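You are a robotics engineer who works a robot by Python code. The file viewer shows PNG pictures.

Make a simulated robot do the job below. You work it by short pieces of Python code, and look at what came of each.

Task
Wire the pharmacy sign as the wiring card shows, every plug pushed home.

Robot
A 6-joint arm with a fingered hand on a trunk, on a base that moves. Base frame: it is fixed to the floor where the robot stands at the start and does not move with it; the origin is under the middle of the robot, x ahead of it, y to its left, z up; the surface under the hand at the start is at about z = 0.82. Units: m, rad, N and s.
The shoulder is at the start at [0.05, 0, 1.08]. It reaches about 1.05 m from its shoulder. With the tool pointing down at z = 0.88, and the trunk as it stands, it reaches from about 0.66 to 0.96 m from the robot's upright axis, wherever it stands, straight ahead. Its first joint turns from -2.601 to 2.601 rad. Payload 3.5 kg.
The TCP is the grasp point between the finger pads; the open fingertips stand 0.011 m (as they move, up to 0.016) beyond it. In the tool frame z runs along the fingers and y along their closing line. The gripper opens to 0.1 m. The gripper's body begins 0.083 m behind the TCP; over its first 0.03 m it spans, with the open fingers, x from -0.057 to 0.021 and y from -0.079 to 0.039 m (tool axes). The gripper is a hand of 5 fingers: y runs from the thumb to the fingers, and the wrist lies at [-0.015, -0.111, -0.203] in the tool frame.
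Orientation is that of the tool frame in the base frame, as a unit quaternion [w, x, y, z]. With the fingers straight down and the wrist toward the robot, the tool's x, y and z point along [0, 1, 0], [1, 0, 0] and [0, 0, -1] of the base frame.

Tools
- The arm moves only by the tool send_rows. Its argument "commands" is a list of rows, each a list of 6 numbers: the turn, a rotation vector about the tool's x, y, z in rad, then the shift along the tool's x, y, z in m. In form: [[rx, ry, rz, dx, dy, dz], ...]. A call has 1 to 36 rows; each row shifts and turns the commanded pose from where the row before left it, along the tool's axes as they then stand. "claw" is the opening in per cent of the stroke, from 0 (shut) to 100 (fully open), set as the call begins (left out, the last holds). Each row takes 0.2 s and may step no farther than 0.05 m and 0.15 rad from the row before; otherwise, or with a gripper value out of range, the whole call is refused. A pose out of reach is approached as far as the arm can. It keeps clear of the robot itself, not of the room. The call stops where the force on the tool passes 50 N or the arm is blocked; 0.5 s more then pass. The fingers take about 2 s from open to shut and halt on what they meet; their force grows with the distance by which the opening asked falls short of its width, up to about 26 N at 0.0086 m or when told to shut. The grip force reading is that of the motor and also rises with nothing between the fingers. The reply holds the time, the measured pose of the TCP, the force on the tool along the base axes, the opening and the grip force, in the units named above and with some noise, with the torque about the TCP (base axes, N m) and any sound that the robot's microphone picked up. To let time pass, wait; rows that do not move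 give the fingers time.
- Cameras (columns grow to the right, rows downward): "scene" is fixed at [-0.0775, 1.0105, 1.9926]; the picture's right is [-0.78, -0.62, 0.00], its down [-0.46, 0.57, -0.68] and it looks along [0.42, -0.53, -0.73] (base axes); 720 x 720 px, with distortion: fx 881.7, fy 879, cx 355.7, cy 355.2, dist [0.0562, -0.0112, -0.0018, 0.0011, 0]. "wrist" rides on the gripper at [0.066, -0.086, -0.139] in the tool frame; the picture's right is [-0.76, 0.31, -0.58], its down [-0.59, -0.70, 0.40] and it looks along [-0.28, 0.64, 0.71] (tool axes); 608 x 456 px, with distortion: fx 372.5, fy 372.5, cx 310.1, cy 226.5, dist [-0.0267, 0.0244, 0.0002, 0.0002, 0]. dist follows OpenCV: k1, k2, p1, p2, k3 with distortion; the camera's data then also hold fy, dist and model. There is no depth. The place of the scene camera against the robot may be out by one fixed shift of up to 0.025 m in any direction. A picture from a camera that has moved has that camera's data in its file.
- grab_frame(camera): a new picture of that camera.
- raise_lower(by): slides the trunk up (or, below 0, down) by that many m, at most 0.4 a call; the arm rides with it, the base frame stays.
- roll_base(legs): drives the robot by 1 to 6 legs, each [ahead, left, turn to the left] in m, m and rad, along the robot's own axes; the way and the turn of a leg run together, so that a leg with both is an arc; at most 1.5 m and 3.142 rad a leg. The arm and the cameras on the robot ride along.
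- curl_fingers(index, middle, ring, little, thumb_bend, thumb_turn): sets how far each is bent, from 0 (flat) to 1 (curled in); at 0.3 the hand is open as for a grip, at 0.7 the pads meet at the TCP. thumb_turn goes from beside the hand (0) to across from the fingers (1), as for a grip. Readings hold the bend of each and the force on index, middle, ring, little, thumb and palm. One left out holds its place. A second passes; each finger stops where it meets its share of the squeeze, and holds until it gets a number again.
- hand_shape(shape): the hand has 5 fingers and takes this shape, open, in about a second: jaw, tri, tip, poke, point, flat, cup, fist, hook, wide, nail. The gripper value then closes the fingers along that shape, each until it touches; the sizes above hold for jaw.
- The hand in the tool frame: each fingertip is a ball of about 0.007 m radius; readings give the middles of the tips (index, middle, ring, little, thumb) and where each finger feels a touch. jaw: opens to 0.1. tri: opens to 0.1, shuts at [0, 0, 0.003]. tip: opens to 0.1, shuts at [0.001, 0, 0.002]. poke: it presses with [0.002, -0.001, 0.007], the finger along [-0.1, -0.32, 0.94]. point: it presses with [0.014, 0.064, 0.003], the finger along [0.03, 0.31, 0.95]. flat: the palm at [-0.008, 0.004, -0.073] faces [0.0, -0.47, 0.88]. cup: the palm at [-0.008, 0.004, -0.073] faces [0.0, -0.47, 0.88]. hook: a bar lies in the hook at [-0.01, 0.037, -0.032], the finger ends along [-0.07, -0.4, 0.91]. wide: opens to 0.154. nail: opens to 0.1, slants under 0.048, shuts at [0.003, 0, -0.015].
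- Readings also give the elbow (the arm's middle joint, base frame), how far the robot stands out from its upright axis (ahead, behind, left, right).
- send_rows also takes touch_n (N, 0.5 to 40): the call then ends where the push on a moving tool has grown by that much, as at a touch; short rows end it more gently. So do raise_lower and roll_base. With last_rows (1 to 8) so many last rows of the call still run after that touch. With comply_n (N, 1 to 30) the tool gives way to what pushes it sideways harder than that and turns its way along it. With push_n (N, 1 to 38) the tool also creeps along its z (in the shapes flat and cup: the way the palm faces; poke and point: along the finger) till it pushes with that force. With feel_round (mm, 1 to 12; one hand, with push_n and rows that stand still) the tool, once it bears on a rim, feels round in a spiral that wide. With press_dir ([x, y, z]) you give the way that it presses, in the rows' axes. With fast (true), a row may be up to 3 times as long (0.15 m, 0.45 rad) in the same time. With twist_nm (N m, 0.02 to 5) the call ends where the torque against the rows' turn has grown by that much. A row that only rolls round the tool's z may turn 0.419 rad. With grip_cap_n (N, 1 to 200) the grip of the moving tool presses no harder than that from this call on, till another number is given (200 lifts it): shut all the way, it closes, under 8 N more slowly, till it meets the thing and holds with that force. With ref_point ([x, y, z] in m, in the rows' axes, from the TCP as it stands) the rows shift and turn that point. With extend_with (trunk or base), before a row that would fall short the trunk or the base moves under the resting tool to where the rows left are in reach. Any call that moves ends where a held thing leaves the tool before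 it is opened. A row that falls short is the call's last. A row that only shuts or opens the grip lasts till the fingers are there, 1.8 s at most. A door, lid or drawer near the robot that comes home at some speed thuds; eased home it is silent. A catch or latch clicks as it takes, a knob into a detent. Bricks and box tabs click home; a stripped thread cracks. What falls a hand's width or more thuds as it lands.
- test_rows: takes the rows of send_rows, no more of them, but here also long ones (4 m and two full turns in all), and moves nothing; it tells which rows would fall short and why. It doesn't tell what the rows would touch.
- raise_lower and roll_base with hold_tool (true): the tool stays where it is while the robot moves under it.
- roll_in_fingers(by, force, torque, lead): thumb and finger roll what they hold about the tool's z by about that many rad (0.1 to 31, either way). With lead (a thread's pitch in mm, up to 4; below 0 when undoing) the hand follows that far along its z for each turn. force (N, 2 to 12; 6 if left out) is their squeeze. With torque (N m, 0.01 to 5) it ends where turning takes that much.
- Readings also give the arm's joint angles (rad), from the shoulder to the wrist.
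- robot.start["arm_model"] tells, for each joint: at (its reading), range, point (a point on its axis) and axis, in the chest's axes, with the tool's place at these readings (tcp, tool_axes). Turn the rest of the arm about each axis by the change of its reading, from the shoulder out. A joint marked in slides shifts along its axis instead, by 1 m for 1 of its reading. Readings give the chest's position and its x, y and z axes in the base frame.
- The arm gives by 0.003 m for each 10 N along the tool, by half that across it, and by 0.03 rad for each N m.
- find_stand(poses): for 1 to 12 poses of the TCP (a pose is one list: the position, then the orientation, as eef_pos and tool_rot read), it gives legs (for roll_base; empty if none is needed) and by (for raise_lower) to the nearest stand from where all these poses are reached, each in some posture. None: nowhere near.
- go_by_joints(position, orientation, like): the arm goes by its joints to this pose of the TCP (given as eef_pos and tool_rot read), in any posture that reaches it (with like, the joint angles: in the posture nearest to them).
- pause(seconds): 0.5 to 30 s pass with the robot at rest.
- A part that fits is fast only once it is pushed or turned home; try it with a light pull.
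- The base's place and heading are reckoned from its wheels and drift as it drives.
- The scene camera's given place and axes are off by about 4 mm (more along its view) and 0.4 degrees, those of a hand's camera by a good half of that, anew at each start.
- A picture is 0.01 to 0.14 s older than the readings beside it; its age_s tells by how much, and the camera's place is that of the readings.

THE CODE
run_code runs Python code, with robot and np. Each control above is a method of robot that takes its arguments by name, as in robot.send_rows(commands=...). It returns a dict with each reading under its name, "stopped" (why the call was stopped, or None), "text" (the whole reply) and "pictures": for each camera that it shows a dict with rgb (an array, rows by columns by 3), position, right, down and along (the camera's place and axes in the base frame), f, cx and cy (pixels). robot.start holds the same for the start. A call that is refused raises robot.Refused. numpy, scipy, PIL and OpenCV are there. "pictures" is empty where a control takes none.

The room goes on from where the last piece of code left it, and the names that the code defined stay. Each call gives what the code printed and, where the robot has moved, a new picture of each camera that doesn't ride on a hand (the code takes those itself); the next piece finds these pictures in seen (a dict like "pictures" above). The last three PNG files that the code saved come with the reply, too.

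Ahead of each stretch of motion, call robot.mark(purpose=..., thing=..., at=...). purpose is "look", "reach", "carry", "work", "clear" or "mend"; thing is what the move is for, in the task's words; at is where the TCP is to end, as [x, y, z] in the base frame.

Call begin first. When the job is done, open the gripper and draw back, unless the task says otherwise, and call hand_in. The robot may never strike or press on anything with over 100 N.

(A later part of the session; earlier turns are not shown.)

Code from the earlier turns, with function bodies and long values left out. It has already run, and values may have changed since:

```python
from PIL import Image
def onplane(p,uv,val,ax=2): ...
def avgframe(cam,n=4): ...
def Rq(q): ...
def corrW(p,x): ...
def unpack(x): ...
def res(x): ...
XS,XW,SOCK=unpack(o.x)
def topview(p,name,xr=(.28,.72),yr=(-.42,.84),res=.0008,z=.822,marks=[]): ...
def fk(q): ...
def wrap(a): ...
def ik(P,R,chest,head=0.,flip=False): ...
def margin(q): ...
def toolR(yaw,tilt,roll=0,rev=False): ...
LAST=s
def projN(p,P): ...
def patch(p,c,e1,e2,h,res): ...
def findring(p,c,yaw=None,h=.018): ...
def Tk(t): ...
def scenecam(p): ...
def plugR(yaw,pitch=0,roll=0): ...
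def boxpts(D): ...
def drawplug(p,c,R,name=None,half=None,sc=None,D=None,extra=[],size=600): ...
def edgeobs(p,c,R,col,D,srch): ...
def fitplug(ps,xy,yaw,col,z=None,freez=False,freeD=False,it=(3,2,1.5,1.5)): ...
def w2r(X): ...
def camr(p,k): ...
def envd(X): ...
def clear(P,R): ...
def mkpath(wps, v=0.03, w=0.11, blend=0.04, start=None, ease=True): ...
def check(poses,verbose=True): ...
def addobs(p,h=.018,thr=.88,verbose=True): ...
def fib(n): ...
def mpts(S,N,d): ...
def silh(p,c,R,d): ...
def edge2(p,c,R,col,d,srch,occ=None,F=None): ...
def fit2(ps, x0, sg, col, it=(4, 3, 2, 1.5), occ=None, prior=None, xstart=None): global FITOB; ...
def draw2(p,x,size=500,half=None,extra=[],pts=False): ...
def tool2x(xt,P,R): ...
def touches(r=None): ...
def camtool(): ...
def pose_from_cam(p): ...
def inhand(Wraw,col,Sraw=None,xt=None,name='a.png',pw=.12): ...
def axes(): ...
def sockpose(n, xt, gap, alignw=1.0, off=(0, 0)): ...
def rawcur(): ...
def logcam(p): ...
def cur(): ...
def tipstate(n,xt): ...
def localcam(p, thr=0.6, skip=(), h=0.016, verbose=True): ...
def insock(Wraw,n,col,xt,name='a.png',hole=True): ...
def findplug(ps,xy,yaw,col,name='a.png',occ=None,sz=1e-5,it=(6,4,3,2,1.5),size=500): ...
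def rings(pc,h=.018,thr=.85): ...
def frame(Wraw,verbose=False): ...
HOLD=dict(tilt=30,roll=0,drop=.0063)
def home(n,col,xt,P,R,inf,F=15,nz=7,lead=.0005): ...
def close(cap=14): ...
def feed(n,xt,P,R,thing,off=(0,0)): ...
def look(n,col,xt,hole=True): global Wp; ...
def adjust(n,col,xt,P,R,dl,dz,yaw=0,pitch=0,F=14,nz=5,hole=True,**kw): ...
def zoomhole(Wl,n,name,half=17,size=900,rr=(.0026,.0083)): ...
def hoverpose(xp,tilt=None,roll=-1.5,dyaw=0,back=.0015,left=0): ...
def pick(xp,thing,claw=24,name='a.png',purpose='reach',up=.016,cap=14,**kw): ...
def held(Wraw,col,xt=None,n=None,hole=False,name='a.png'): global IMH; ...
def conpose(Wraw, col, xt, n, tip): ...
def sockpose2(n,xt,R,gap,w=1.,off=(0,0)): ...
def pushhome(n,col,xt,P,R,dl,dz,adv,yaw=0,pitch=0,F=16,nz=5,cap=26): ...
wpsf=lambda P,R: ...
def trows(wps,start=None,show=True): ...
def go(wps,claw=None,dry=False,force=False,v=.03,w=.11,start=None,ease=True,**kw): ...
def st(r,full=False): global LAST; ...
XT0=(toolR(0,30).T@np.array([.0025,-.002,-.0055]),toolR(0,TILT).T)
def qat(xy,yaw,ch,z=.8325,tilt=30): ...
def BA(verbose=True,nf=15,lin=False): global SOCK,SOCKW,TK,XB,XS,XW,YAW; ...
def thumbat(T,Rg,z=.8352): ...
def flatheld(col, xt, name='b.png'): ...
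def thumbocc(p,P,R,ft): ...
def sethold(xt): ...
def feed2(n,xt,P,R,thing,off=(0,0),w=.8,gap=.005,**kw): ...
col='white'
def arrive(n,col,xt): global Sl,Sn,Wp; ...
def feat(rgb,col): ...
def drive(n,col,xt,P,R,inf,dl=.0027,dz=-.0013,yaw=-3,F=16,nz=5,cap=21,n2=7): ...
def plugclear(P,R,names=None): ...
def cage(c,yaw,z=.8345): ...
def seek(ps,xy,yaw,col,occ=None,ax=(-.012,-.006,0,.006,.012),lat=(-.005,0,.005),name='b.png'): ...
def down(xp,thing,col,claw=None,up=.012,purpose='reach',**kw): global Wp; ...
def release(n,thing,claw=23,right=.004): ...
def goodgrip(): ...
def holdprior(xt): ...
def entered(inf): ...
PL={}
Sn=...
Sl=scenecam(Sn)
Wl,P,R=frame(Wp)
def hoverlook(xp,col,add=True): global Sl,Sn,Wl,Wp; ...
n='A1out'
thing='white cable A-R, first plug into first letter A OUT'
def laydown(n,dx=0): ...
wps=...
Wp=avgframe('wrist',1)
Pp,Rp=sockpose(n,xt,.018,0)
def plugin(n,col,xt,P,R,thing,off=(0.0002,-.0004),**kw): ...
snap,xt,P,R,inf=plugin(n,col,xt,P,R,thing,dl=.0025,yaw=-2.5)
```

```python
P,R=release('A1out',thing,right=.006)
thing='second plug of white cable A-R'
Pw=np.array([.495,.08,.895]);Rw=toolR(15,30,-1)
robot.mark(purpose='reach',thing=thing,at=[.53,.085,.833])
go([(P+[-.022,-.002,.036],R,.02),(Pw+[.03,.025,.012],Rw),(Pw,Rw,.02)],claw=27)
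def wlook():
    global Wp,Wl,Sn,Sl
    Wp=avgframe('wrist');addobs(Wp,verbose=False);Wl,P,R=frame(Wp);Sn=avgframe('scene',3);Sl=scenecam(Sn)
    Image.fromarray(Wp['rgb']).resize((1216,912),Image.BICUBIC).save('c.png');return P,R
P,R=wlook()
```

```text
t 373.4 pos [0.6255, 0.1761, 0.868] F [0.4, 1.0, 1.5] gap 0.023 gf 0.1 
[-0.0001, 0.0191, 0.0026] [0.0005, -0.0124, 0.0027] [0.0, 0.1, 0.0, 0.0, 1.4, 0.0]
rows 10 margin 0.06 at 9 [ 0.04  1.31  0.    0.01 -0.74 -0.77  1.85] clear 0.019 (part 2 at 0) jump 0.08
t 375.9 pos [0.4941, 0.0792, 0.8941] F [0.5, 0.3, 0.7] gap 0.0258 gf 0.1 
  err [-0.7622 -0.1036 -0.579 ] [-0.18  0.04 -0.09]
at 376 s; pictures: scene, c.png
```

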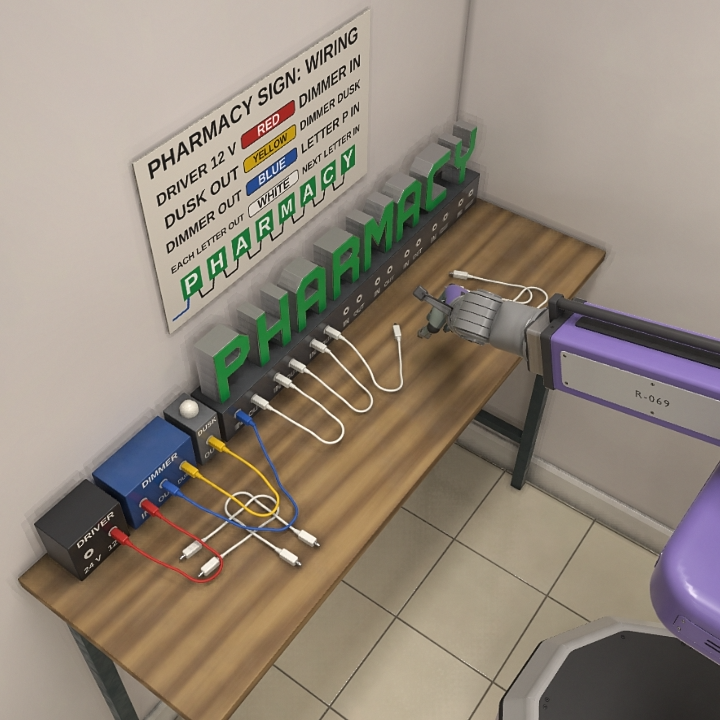

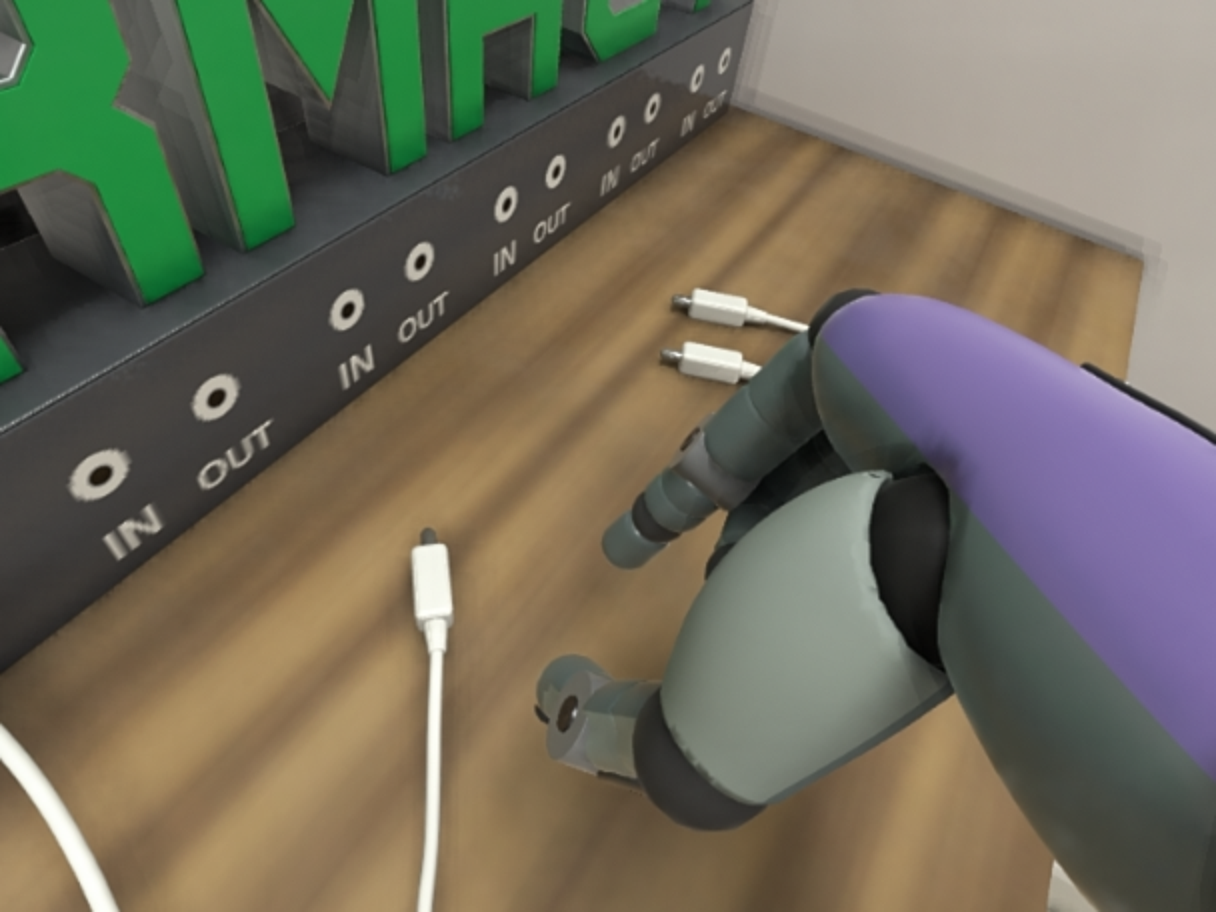

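```python
def pxplug(cam,front,rear,s=2):
    a=onplane(cam,np.array(front)/s,.8275);b=onplane(cam,np.array(rear)/s,.8275);v=a-b
    return ((a+b)/2)[:2],np.degrees(np.arctan2(v[1],v[0]))
xy,y=pxplug(Wl,(429,545),(435,622));print(xy,y)
xq=seek([Wl,Sl],xy,y,col,ax=(-.004,0,.004),lat=(-.003,0,.003),name='a.png')
Pt,Rg,Ph=hoverpose(xq,dyaw=4);print(clear(Pt,Rg),plugclear(Pt,Rg,['A1out']),plugclear(Ph,Rg,['A1out']))
robot.mark(purpose='reach',thing=thing,at=Pt.tolist())
go([(Ph,Rg,.02)],w=.13);xp=hoverlook(xq,col)
ok,xq=down(xp,thing,col,up=.014,back=.0015,left=.0008,dyaw=4)
if ok:
    ok=close(21);xt=flatheld(col,XT0,'a.png');holdprior(xt);print(goodgrip())
```

```text
[0.5608 0.0718] -44.22937884962528
plug [0.5609 0.0719 0.8258] yaw -45.5 0.31 116
(np.float64(0.00902531093564741), 7) (np.float64(0.0349), 'A1out', 3, 0.06) (np.float64(0.0461), 'A1out', 8, 0.06)
rows 10 margin 0.08 at 0 [ 0.03  1.31  0.    0.02 -0.76 -0.79  1.89] clear 0.039 (part 7 at 9) jump 0.13
t 378.1 pos [0.5403, 0.0974, 0.8604] F [0.4, 1.0, 0.4] gap 0.0258 gf 0.0 
  err [ 1.1685 -0.0246 -0.7735] [ 0.05 -0.33  0.14]
plug [0.5601 0.072  0.8258] yaw -43.8 0.16 86
rows 12 margin 0.33 at 0 [-0.12  1.33  0.    0.2  -0.79 -1.59  2.67] clear 0.003 (part 7 at 11) jump 0.01
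t 381.3 pos [0.5579, 0.0752, 0.8325] F [0.2, -0.2, 1.2] gap 0.0249 gf 0.1 STOP stopped in row 12: the force on the tool changed by as much as
  err [0.2607 0.922  6.7839] [ 0.15 -0.25  0.01]
plug [0.5602 0.072  0.8258] yaw -44.3 0.18 85
z 0.8328 hand off [-0.5  0.3  0.5] dyaw -0.5 [0.1, 0.0, 0.0, 0.0, 1.4, 0.0] [-0.0002, 0.0191, 0.0044] [0.001, -0.0204, 0.0029]
t 383.0 pos [0.557, 0.0757, 0.8334] F [-0.3, -0.8, 1.0] gap 0.0069 gf 9.8 
[8.8, 0.0, 0.0, 0.0, 9.5, 0.0] [0.002, 0.0112, 0.0028] [-0.0001, -0.0095, 0.0019]
flat in hand [ 3.6 -1.6 -5.3] ypr [-1.  -0.   1.4] z 0.8273 0.14 52
True
at 383 s; pictures: scene, c.png, b.png, a.png
```

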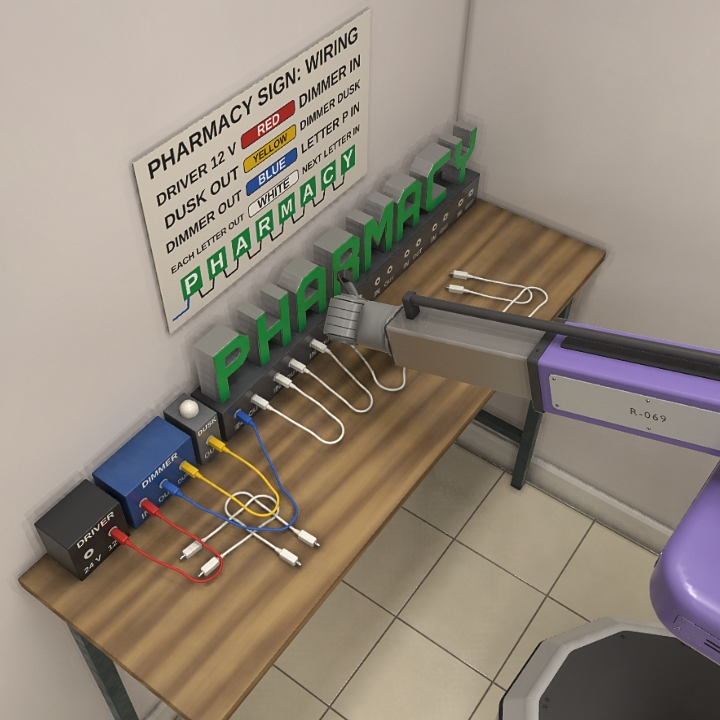

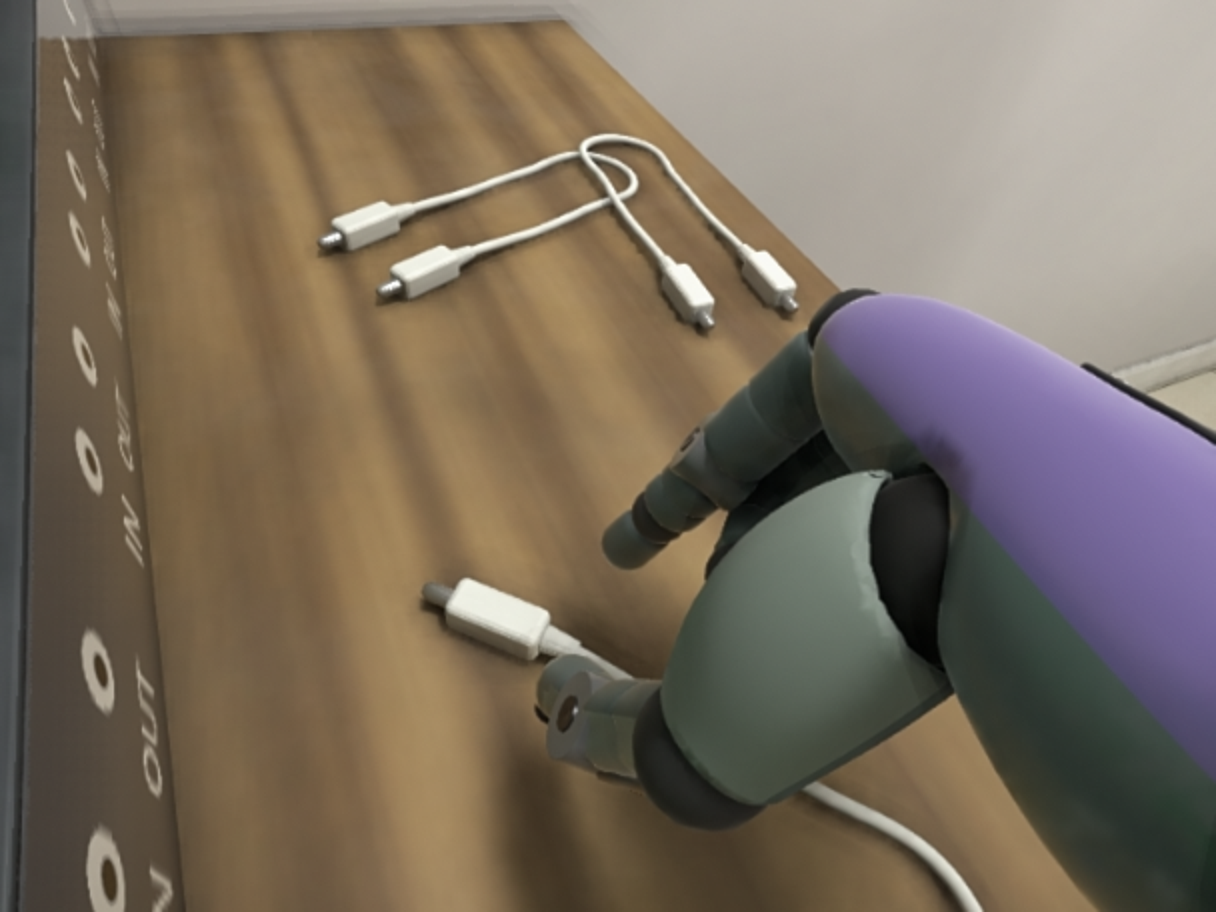

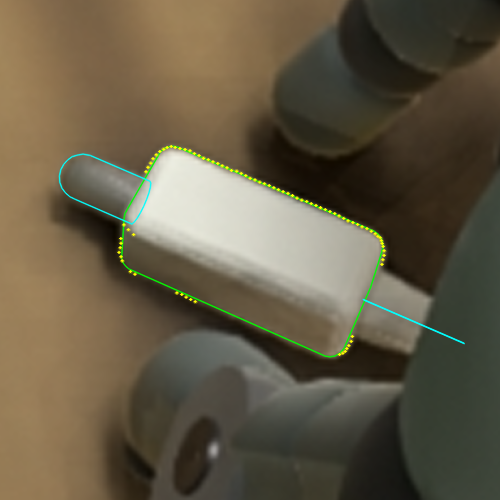

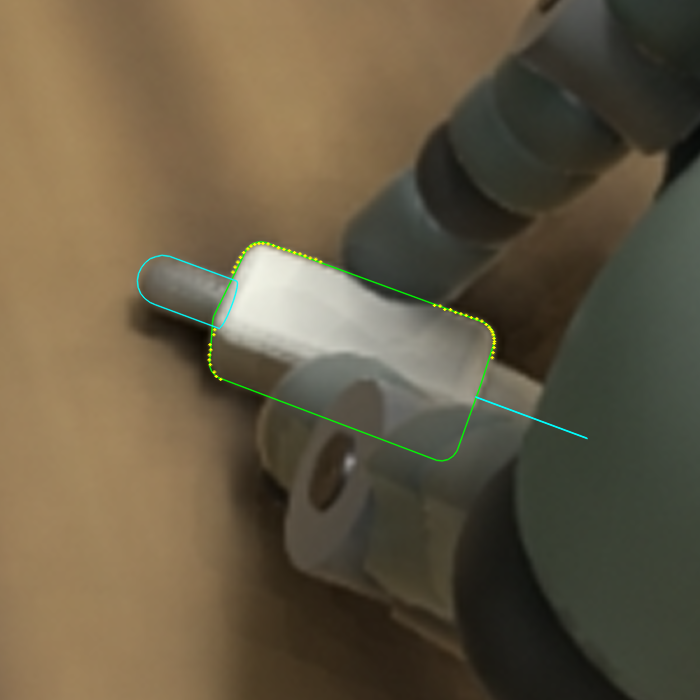

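```python
n='Rin';thing='second plug of white cable A-R, into letter R IN'
Pp,Rp=sockpose(n,xt,.015,.3);P,R=cur()
robot.mark(purpose='carry',thing=thing,at=Pp.tolist())
go([(P+[.002,.004,.024],toolR(-33,30,-1),.012),(Pp+[-.012,-.006,.001],toolR(-3,30),.02),(Pp,Rp,.015)],grip_cap_n=21)
xt,P,R,inf=arrive(n,col,xt);Image.open('a.png').save('c.png')
if abs(inf['yaw'])<.09 and abs(inf['pitch'])<.06:snap,xt,P,R,inf=plugin(n,col,xt,P,R,thing,dl=.0025,yaw=-2.5)
```

```text
rows 10 margin 0.35 at 0 [-0.09  1.3   0.    0.21 -0.81 -1.53  2.65] clear 0.011 (part 7 at 0) jump 0.08
t 385.6 pos [0.5986, 0.1189, 0.8704] F [-0.6, -0.7, -1.2] gap 0.007 gf 9.9 
  err [-0.0194 -0.7395  0.3783] [-0.01 -0.    0.19]
[8.7, 0.0, 0.1, 0.0, 8.7, 0.0] [0.002, 0.0107, 0.0025] [0.0009, -0.011, 0.0017]
in hand [ 4.4 -0.9 -5.1] ypr [-2.2  0.2  1.7] mid [ 2.3 -0.7 -1.1] fit 0.16 59
  vs socket: centre [-38.8   1.2   0.1] tip [-15.1   0.5   0.2] front gap 25.1 yaw,pitch [-1.8  0.2]
rows 10 margin 0.66 at 0 [-0.07  1.33  0.    0.14 -0.81 -1.    2.11] clear 0.027 (part 2 at 9) jump 0.01
t 388.0 pos [0.616, 0.1173, 0.8688] F [-2.0, 0.3, -0.5] gap 0.0057 gf 14.2 STOP stopped in row 10: the force on the tool changed by as much as
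  err [-6.6975 -0.4064  0.4461] [-0.04 -0.08 -0.03]
[13.6, 0.0, 0.0, 0.0, 13.9, 0.1] [0.0002, 0.0103, 0.002] [0.001, -0.0119, 0.0031]
in hand [ 4.2 -0.5 -5.2] ypr [-3.6  0.2  1.8] mid [ 2.4 -0.1 -1.4] fit 0.17 57
  vs socket: centre [-21.7   0.4  -0.3] tip [ 2.  -0.2 -0.2] front gap 8.0 yaw,pitch [-1.4  0. ]
t 391.1 pos [0.6263, 0.1191, 0.8704] F [-15.1, -0.3, 1.3] gap 0.0063 gf 21.0 
    mean force: [-11.62, -0.93, 2.29] | heard: snap
[19.7, 0.1, 0.0, 0.0, 19.6, 0.0] [0.0008, 0.0125, 0.0027] [0.0002, -0.0088, 0.0023]
in hand [ 1.4 -1.7 -5.2] ypr [ 1.4 -1.8  2.8] mid [ 1.9 -2.  -1.9] fit 0.21 26
  vs socket: centre [-13.1  -0.5   0.7] tip [10.6 -0.3 -0.3] front gap -0.6 yaw,pitch [ 0.7 -2.3]
SNAP
at 391 s; pictures: scene, c.png, b.png, a.png
```

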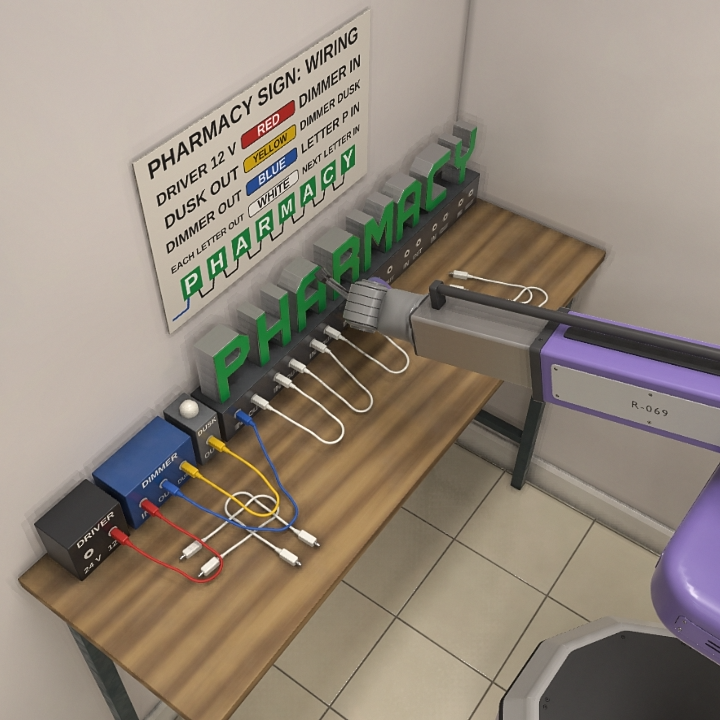

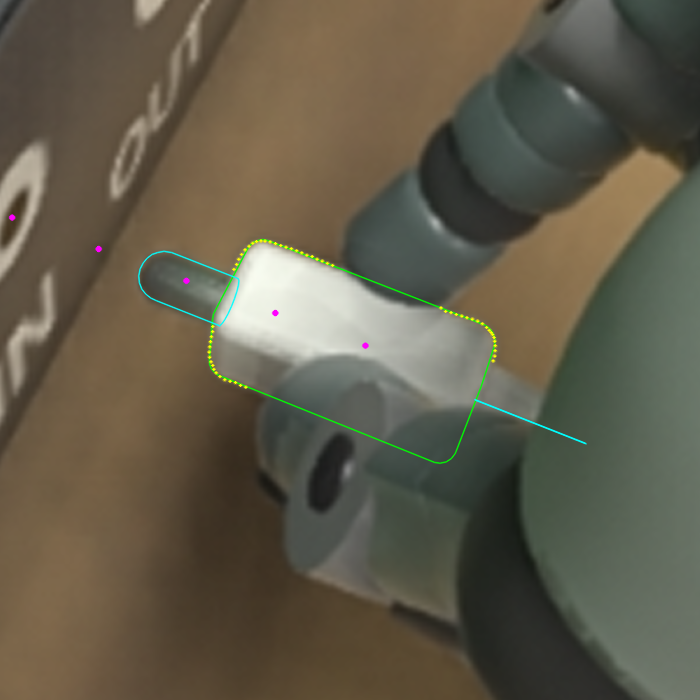

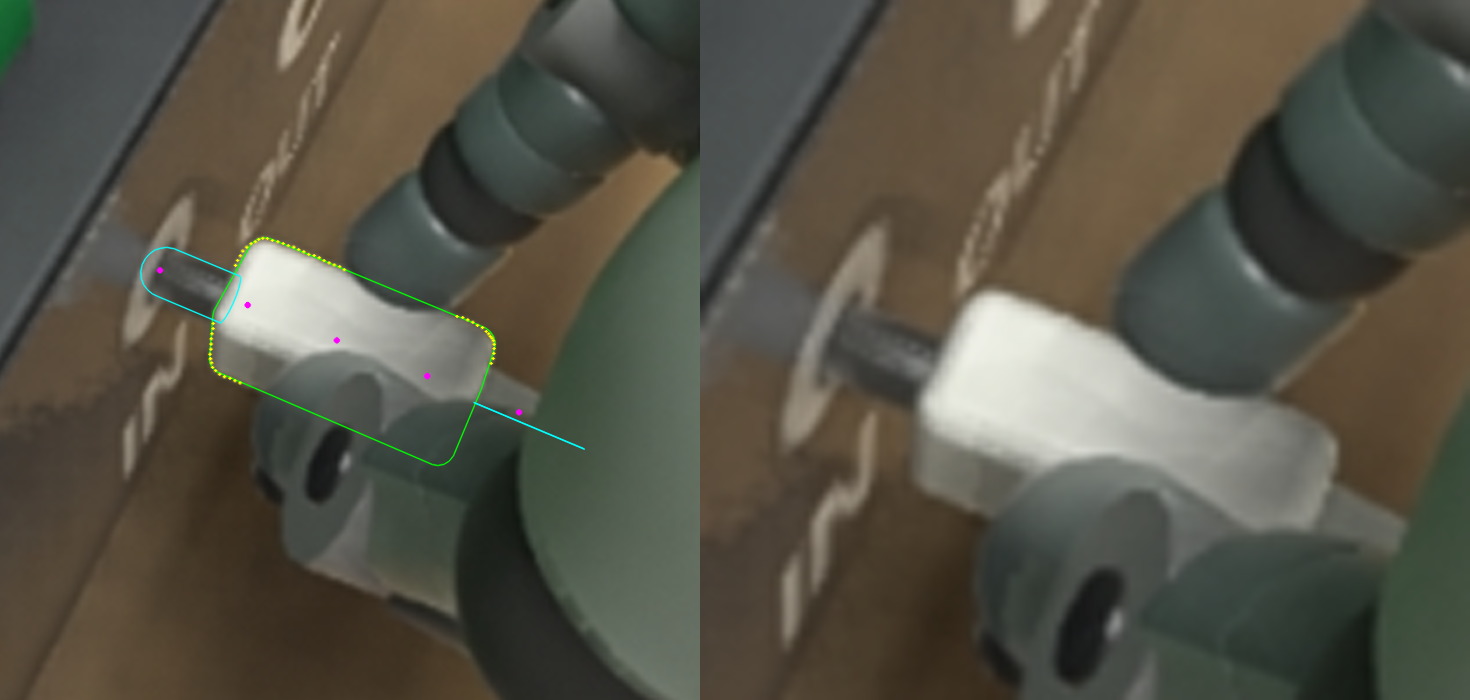

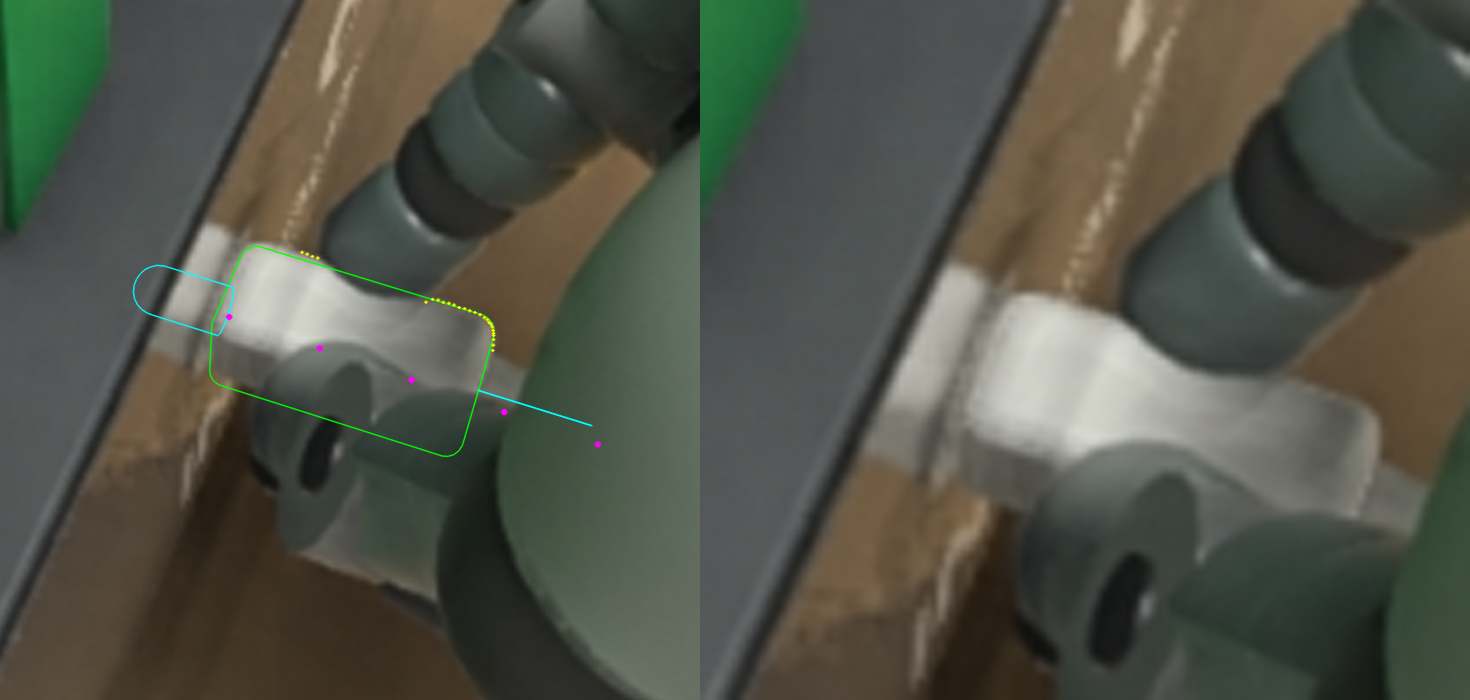

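```python
Pt,Rg,Ph=hoverpose(PL['F2']);P,R=cur()
wps=[(P+[-.022,-.004,.036],R,.02),(np.array([.555,0.01,.915]),toolR(35,30)),(np.array([.44,-.07,.89]),toolR(78,30)),(Ph,Rg,.02)]
if go(wps,dry=True):
    release('Rin',thing);thing='first plug of white cable R-M'
    robot.mark(purpose='reach',thing=thing,at=Pt.tolist())
    go(wps,claw=27,w=.13);xp=hoverlook(PL['F2'],col)
    ok,xq=down(xp,thing,col,up=.014,back=.0015,left=.0008)
    if ok:
        ok=close(21);xt=flatheld(col,XT0,'a.png');holdprior(xt);print(goodgrip())
```

```text
rows 20 margin 0.27 at 11 [ 0.46  1.35  0.    0.05  0.5  -0.65  0.06] clear 0.021 (part 2 at 0) jump 0.31
t 392.3 pos [0.6259, 0.117, 0.8687] F [-0.3, 0.1, 0.0] gap 0.026 gf 0.2 
[-0.0006, 0.0178, 0.0036] [0.0, -0.0195, 0.0019] [0.1, 0.0, 0.0, 0.0, 0.0, 0.0]
rows 18 margin 0.27 at 9 [ 0.42  1.36  0.    0.05  0.38 -0.61  0.23] clear 0.024 (part 2 at 0) jump 0.38
t 396.9 pos [0.3933, -0.0822, 0.8627] F [-0.9, -0.2, 0.4] gap 0.0313 gf 0.0 
  err [-1.0598 -0.4869 -0.1821] [ 0.26  0.18 -0.22]
plug [ 0.3962 -0.0508  0.8258] yaw 90.2 0.23 110
rows 13 margin 0.40 at 5 [ 0.71  1.25  0.    0.08  0.89 -1.15 -0.88] clear 0.003 (part 7 at 12) jump 0.01
t 400.1 pos [0.3979, -0.0531, 0.8332] F [0.0, 0.4, 1.3] gap 0.0296 gf 0.0 STOP stopped in row 13: the force on the tool changed by as much as
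  err [0.7125 0.7363 6.3871] [-0.14 -0.1   0.58]
plug [ 0.3968 -0.0505  0.8258] yaw 90.3 0.15 95
z 0.8334 hand off [ 0.4 -0.5  0.9] dyaw 0.2 [0.0, 0.1, 0.1, 0.0, 1.2, 0.0] [0.0004, 0.0211, 0.0041] [-0.0001, -0.0208, 0.0029]
t 402.4 pos [0.3978, -0.053, 0.8323] F [0.6, -1.3, 3.3] gap 0.0074 gf 21.4 
[14.7, 0.1, 0.1, 0.1, 15.3, 0.0] [0.0013, 0.0121, 0.0031] [0.0013, -0.0094, 0.0014]
flat in hand [ 2.3 -2.6 -5. ] ypr [1.6 0.  0.6] z 0.8273 0.15 53
True
at 402 s; pictures: scene, c.png, b.png, a.png
```

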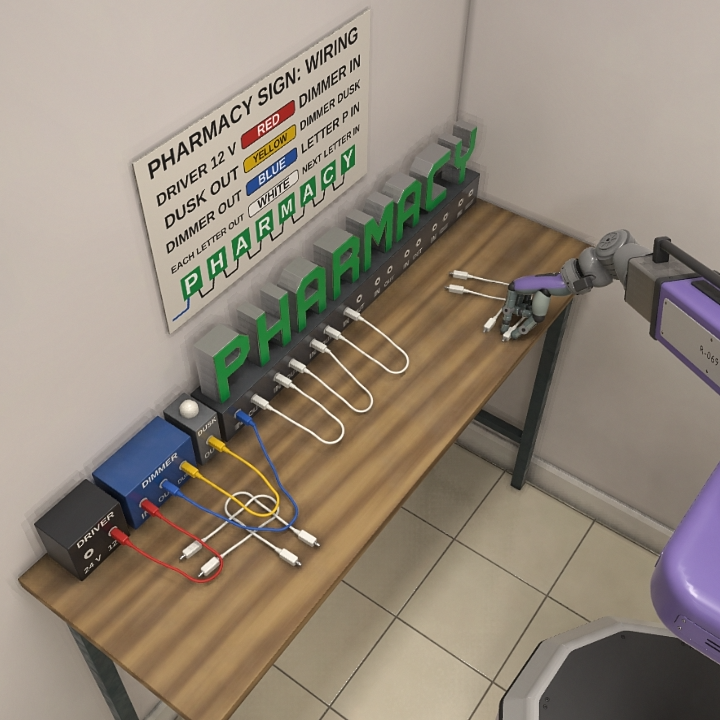

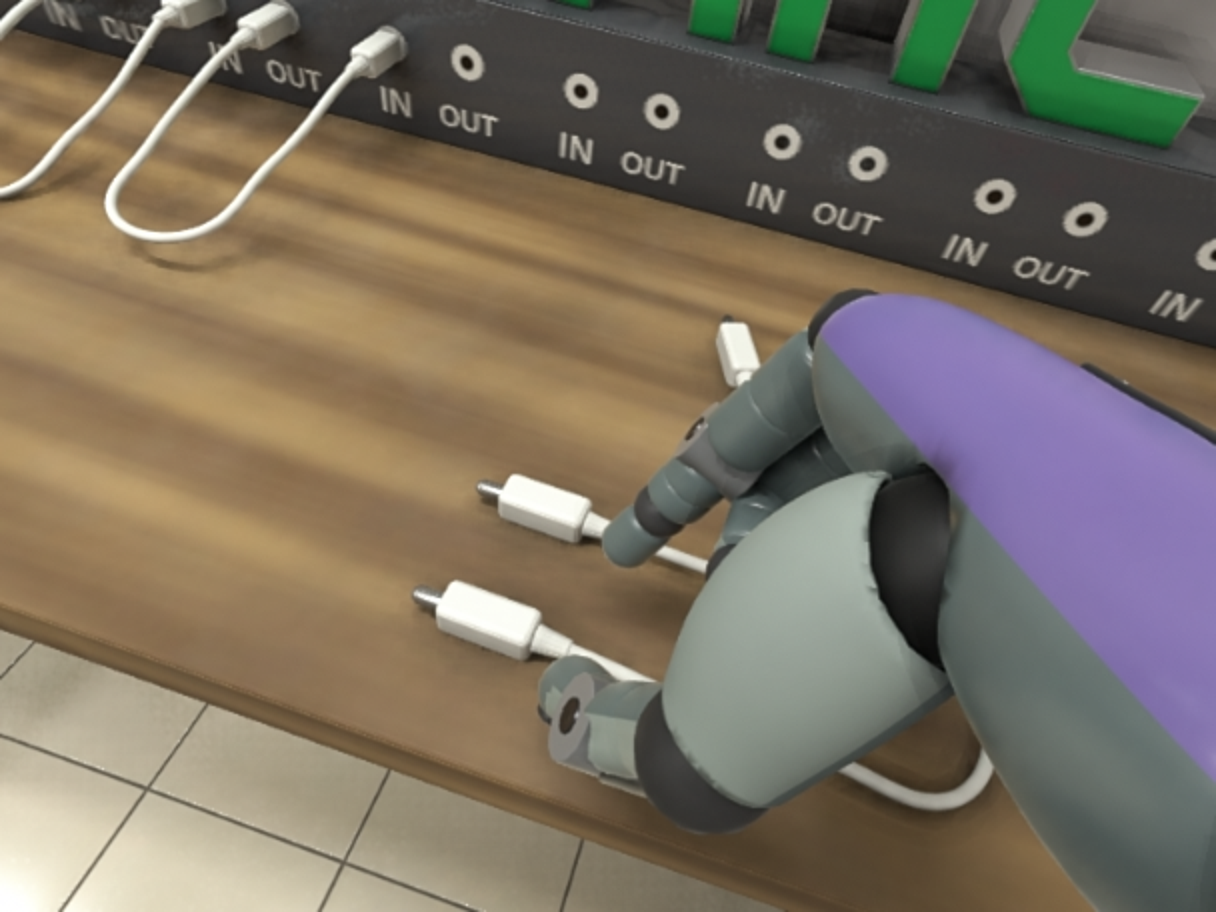

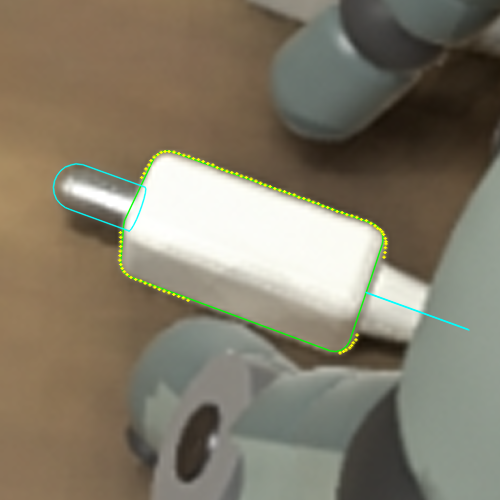

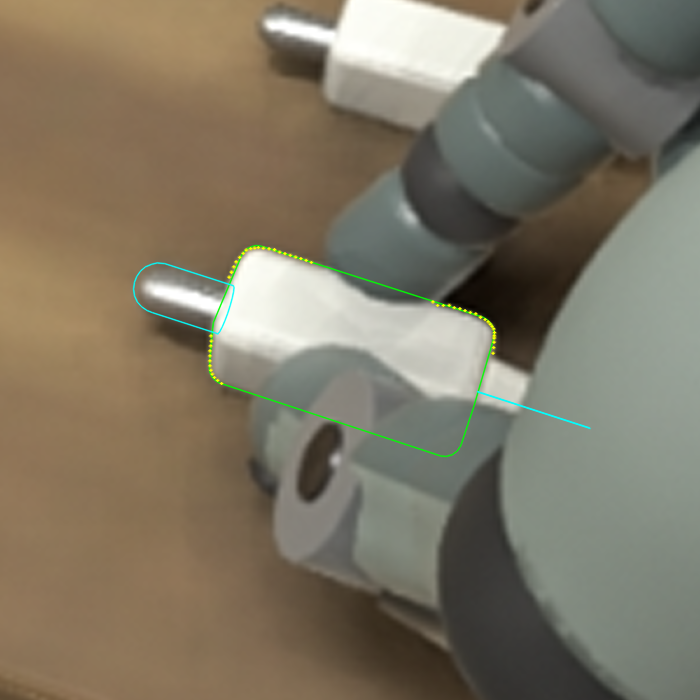

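```python
P,R=cur();n='Rout';thing='white cable R-M, first plug into letter R OUT'
Pp,Rp=sockpose(n,xt,.016,0)
wps=[(P+[0,-.002,.03],toolR(89,30,-1),.015),(np.array([.425,-.065,1.0]),toolR(86,30),.035),(np.array([.465,-.06,1.14]),toolR(72,30),.035),(np.array([.57,-.015,1.145]),toolR(30,30),.025)]+laydown(n)+[(Pp+[-.035,-.008,.025],Rp,.025),(Pp,Rp,.015)]
if go(wps,dry=True):
    robot.mark(purpose='carry',thing=thing,at=Pp.tolist())
    go(wps[:5]);print(LAST['finger forces'],LAST['fingertips'][0])
    Wp=avgframe('wrist',1);Image.fromarray(Wp['rgb']).resize((1216,912),Image.BICUBIC).save('c.png')
```

```text
rows 40 margin 0.34 at 13 [ 0.49  1.8   0.    0.07  0.39 -1.08  0.23] clear 0.013 (part 7 at 0) jump 0.19
rows 24 margin 0.34 at 13 [ 0.5   1.79  0.    0.07  0.41 -1.09  0.19] clear 0.013 (part 7 at 0) jump 0.19
t 408.3 pos [0.6197, 0.0177, 1.1325] F [-0.2, 0.2, 0.5] gap 0.0156 gf 8.9 
  err [ 0.3107  1.595  -1.5616] [-0.05  0.23  0.02]
[8.4, 0.0, 0.0, 0.1, 8.4, 0.0] [0.0007, 0.0127, 0.0033]
at 409 s; pictures: scene, c.png
```

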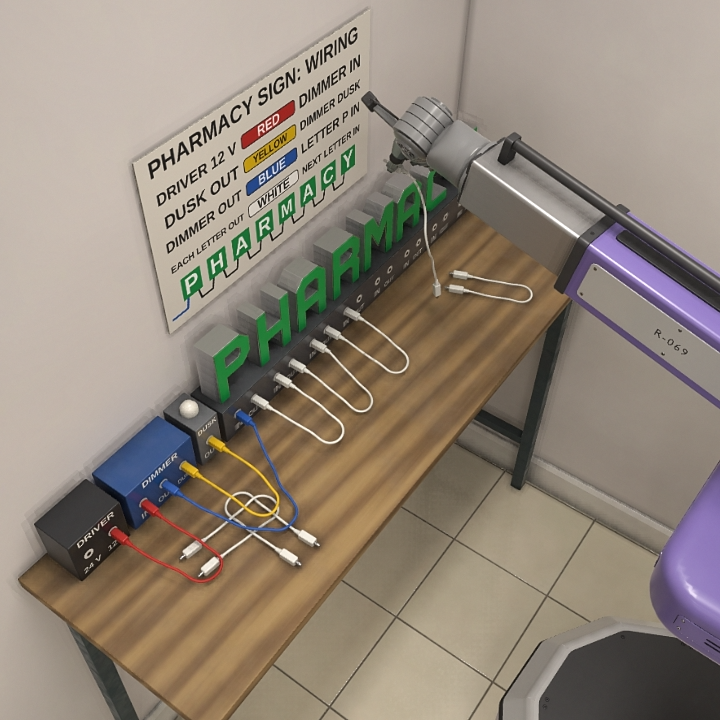

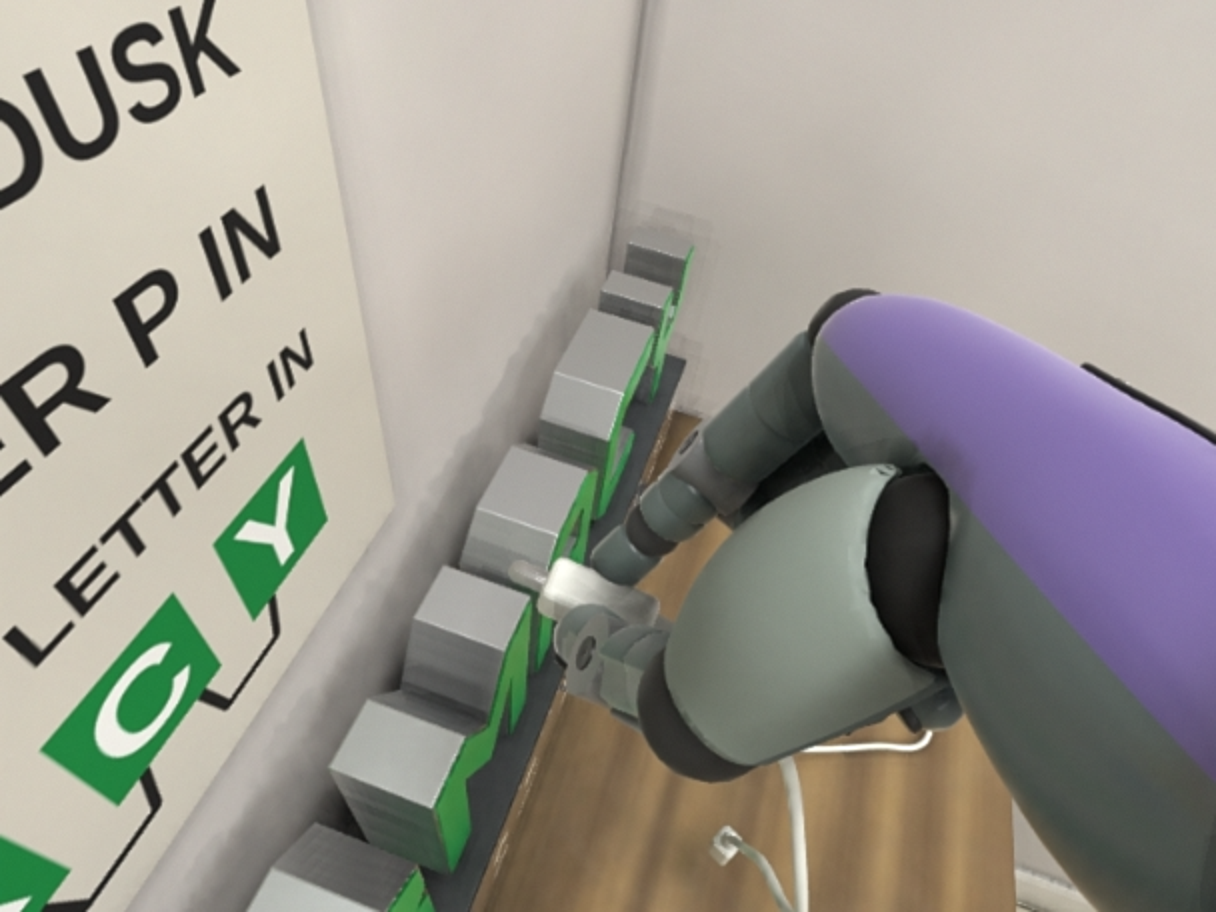

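```python
w2=[(w[0]+[0,.008,0],w[1],w[2]) for w in wps[5:8]]+wps[8:]
go(w2,grip_cap_n=21)
xt,P,R,inf=arrive(n,col,xt);Image.open('a.png').save('c.png')
if abs(inf['yaw'])<.09 and abs(inf['pitch'])<.06:snap,xt,P,R,inf=plugin(n,col,xt,P,R,thing,dl=.0025,yaw=-2.5)
```

```text
rows 19 margin 0.38 at 10 [ 0.05  1.49  0.    0.08 -0.71 -1.04  1.89] clear 0.046 (part 2 at 18) jump 0.04
t 414.4 pos [0.6023, 0.0764, 0.8701] F [0.2, -0.2, 0.0] gap 0.0057 gf 9.2 
  err [ 1.7382 -0.6725  0.3098] [-0.14  0.17 -0.29]
[9.4, 0.1, 0.0, 0.1, 9.4, 0.1] [0.0008, 0.0122, 0.003] [-0.0005, -0.0099, 0.0031]
in hand [ 2.7 -1.2 -5. ] ypr [-2.5  0.1 -1.5] mid [ 2.3 -1.2 -1.9] fit 0.19 58
  vs socket: centre [-37.9  -0.1  -0.2] tip [-14.2  -1.3  -0.3] front gap 24.2 yaw,pitch [-2.8 -0.1]
rows 10 margin 0.67 at 0 [-0.01  1.33  0.    0.15 -0.8  -0.96  2.06] clear 0.026 (part 2 at 9) jump 0.01
t 416.8 pos [0.6196, 0.078, 0.8701] F [0.3, 0.4, 0.1] gap 0.0061 gf 12.8 STOP stopped in row 9: the force on the tool changed by as much as 
  err [-6.2921 -0.1826  0.7657] [ 0.19 -0.06 -0.26]
[10.9, 0.0, 0.0, 0.0, 11.3, 0.0] [0.0008, 0.0122, 0.003] [0.0009, -0.0098, 0.0034]
in hand [ 2.6 -1.5 -5.1] ypr [-2.1 -0.1 -1.6] mid [ 1.9 -2.  -2.6] fit 0.19 55
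  vs socket: centre [-21.5  -0.1   0.2] tip [ 2.2 -0.   0.2] front gap 7.8 yaw,pitch [ 0.1 -0.1]
t 419.7 pos [0.6284, 0.0812, 0.871] F [-10.9, -2.1, 3.2] gap 0.0079 gf 20.9 
    mean force: [-10.49, -1.59, 3.67] | heard: snap
[19.9, 0.0, 0.0, 0.0, 18.8, 0.0] [0.0014, 0.0132, 0.0028] [-0.0015, -0.0084, 0.0023]
in hand [-0.6 -3.2 -4.9] ypr [-2.2 -1.4 -2.6] mid [ 1.6 -2.9 -2.1] fit 0.15 30
  vs socket: centre [-15.4   0.9   0.2] tip [ 8.3 -0.1 -0.4] front gap 1.7 yaw,pitch [-2.4 -1.6]
SNAP
at 420 s; pictures: scene, c.png, b.png, a.png
```

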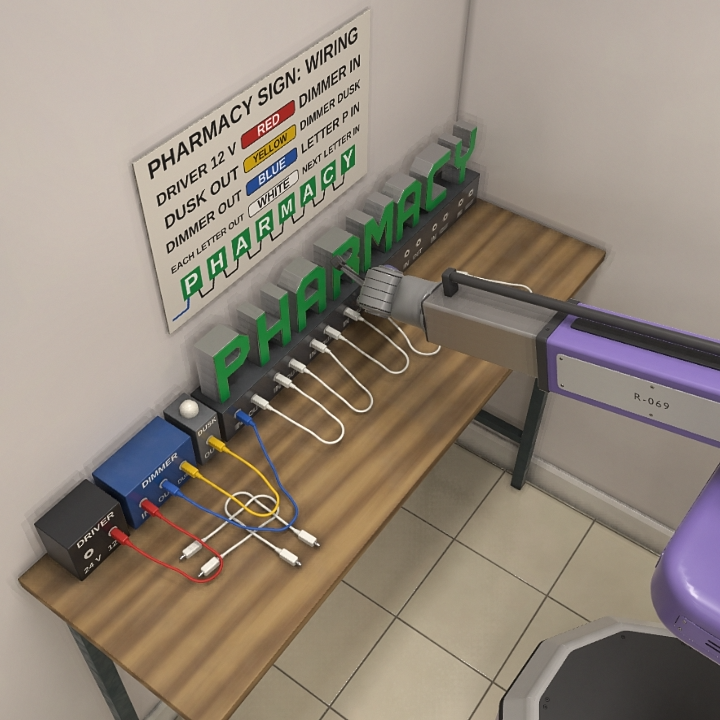

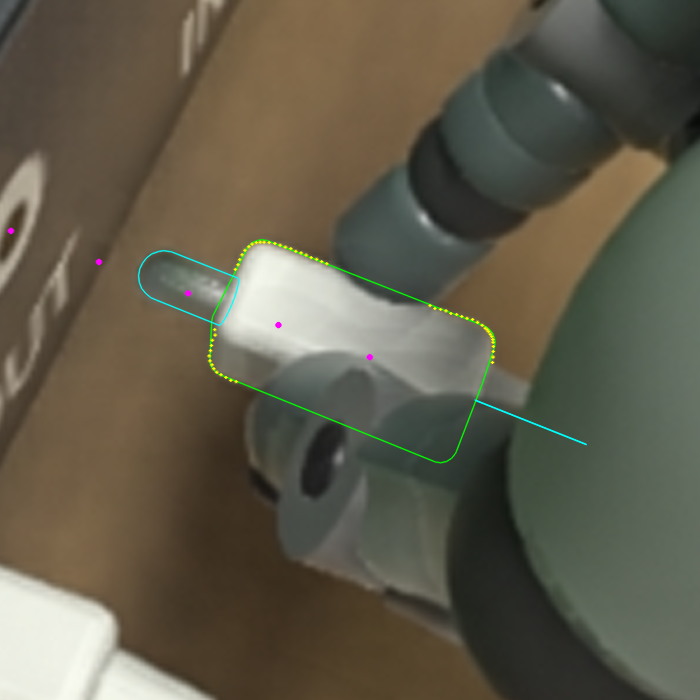

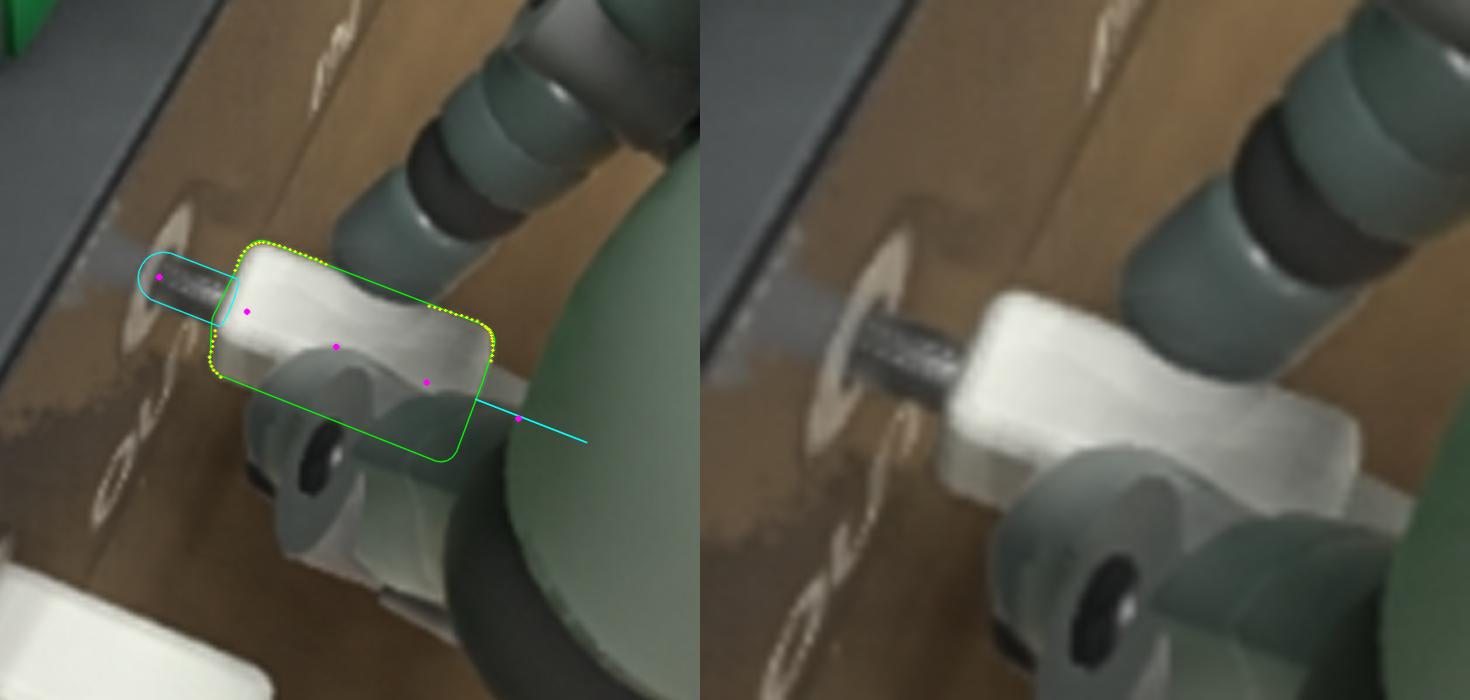

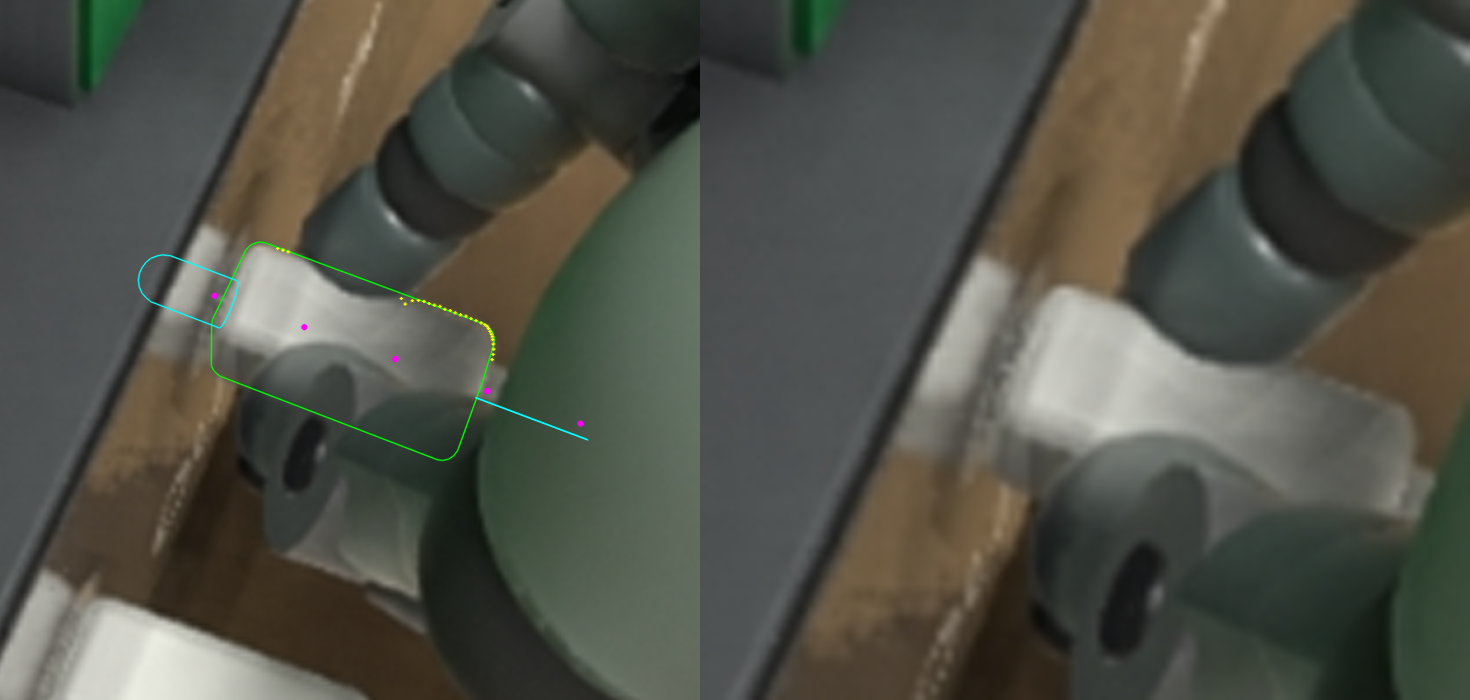

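```python
def finish(n,col,xt,R,F=16,nz=4):
    d,l,Z=axes();r=st(robot.send_rows(commands=[[0]*6]*nz,push_n=F,press_dir=(R.T@d).tolist()));print(LAST['finger forces'])
    return look(n,col,xt,True)
xt,P,R,inf=finish(n,col,xt,R)
```

```text
t 420.8 pos [0.6312, 0.0806, 0.871] F [-16.4, -0.5, 4.3] gap 0.0077 gf 21.0 
    mean force: [-13.82, -0.54, 4.69]
[19.6, 0.0, 0.1, 0.0, 19.3, 0.0]
in hand [-1.2 -2.8 -4.8] ypr [-3.9 -9.1 -0.9] mid [ 0.7 -3.4 -2.3] fit 0.14 26
  vs socket: centre [-12.9   0.9   2.2] tip [10.4 -0.8 -1.7] front gap -0.5 yaw,pitch [-4.  -9.3]
at 421 s; pictures: scene, a.png
```

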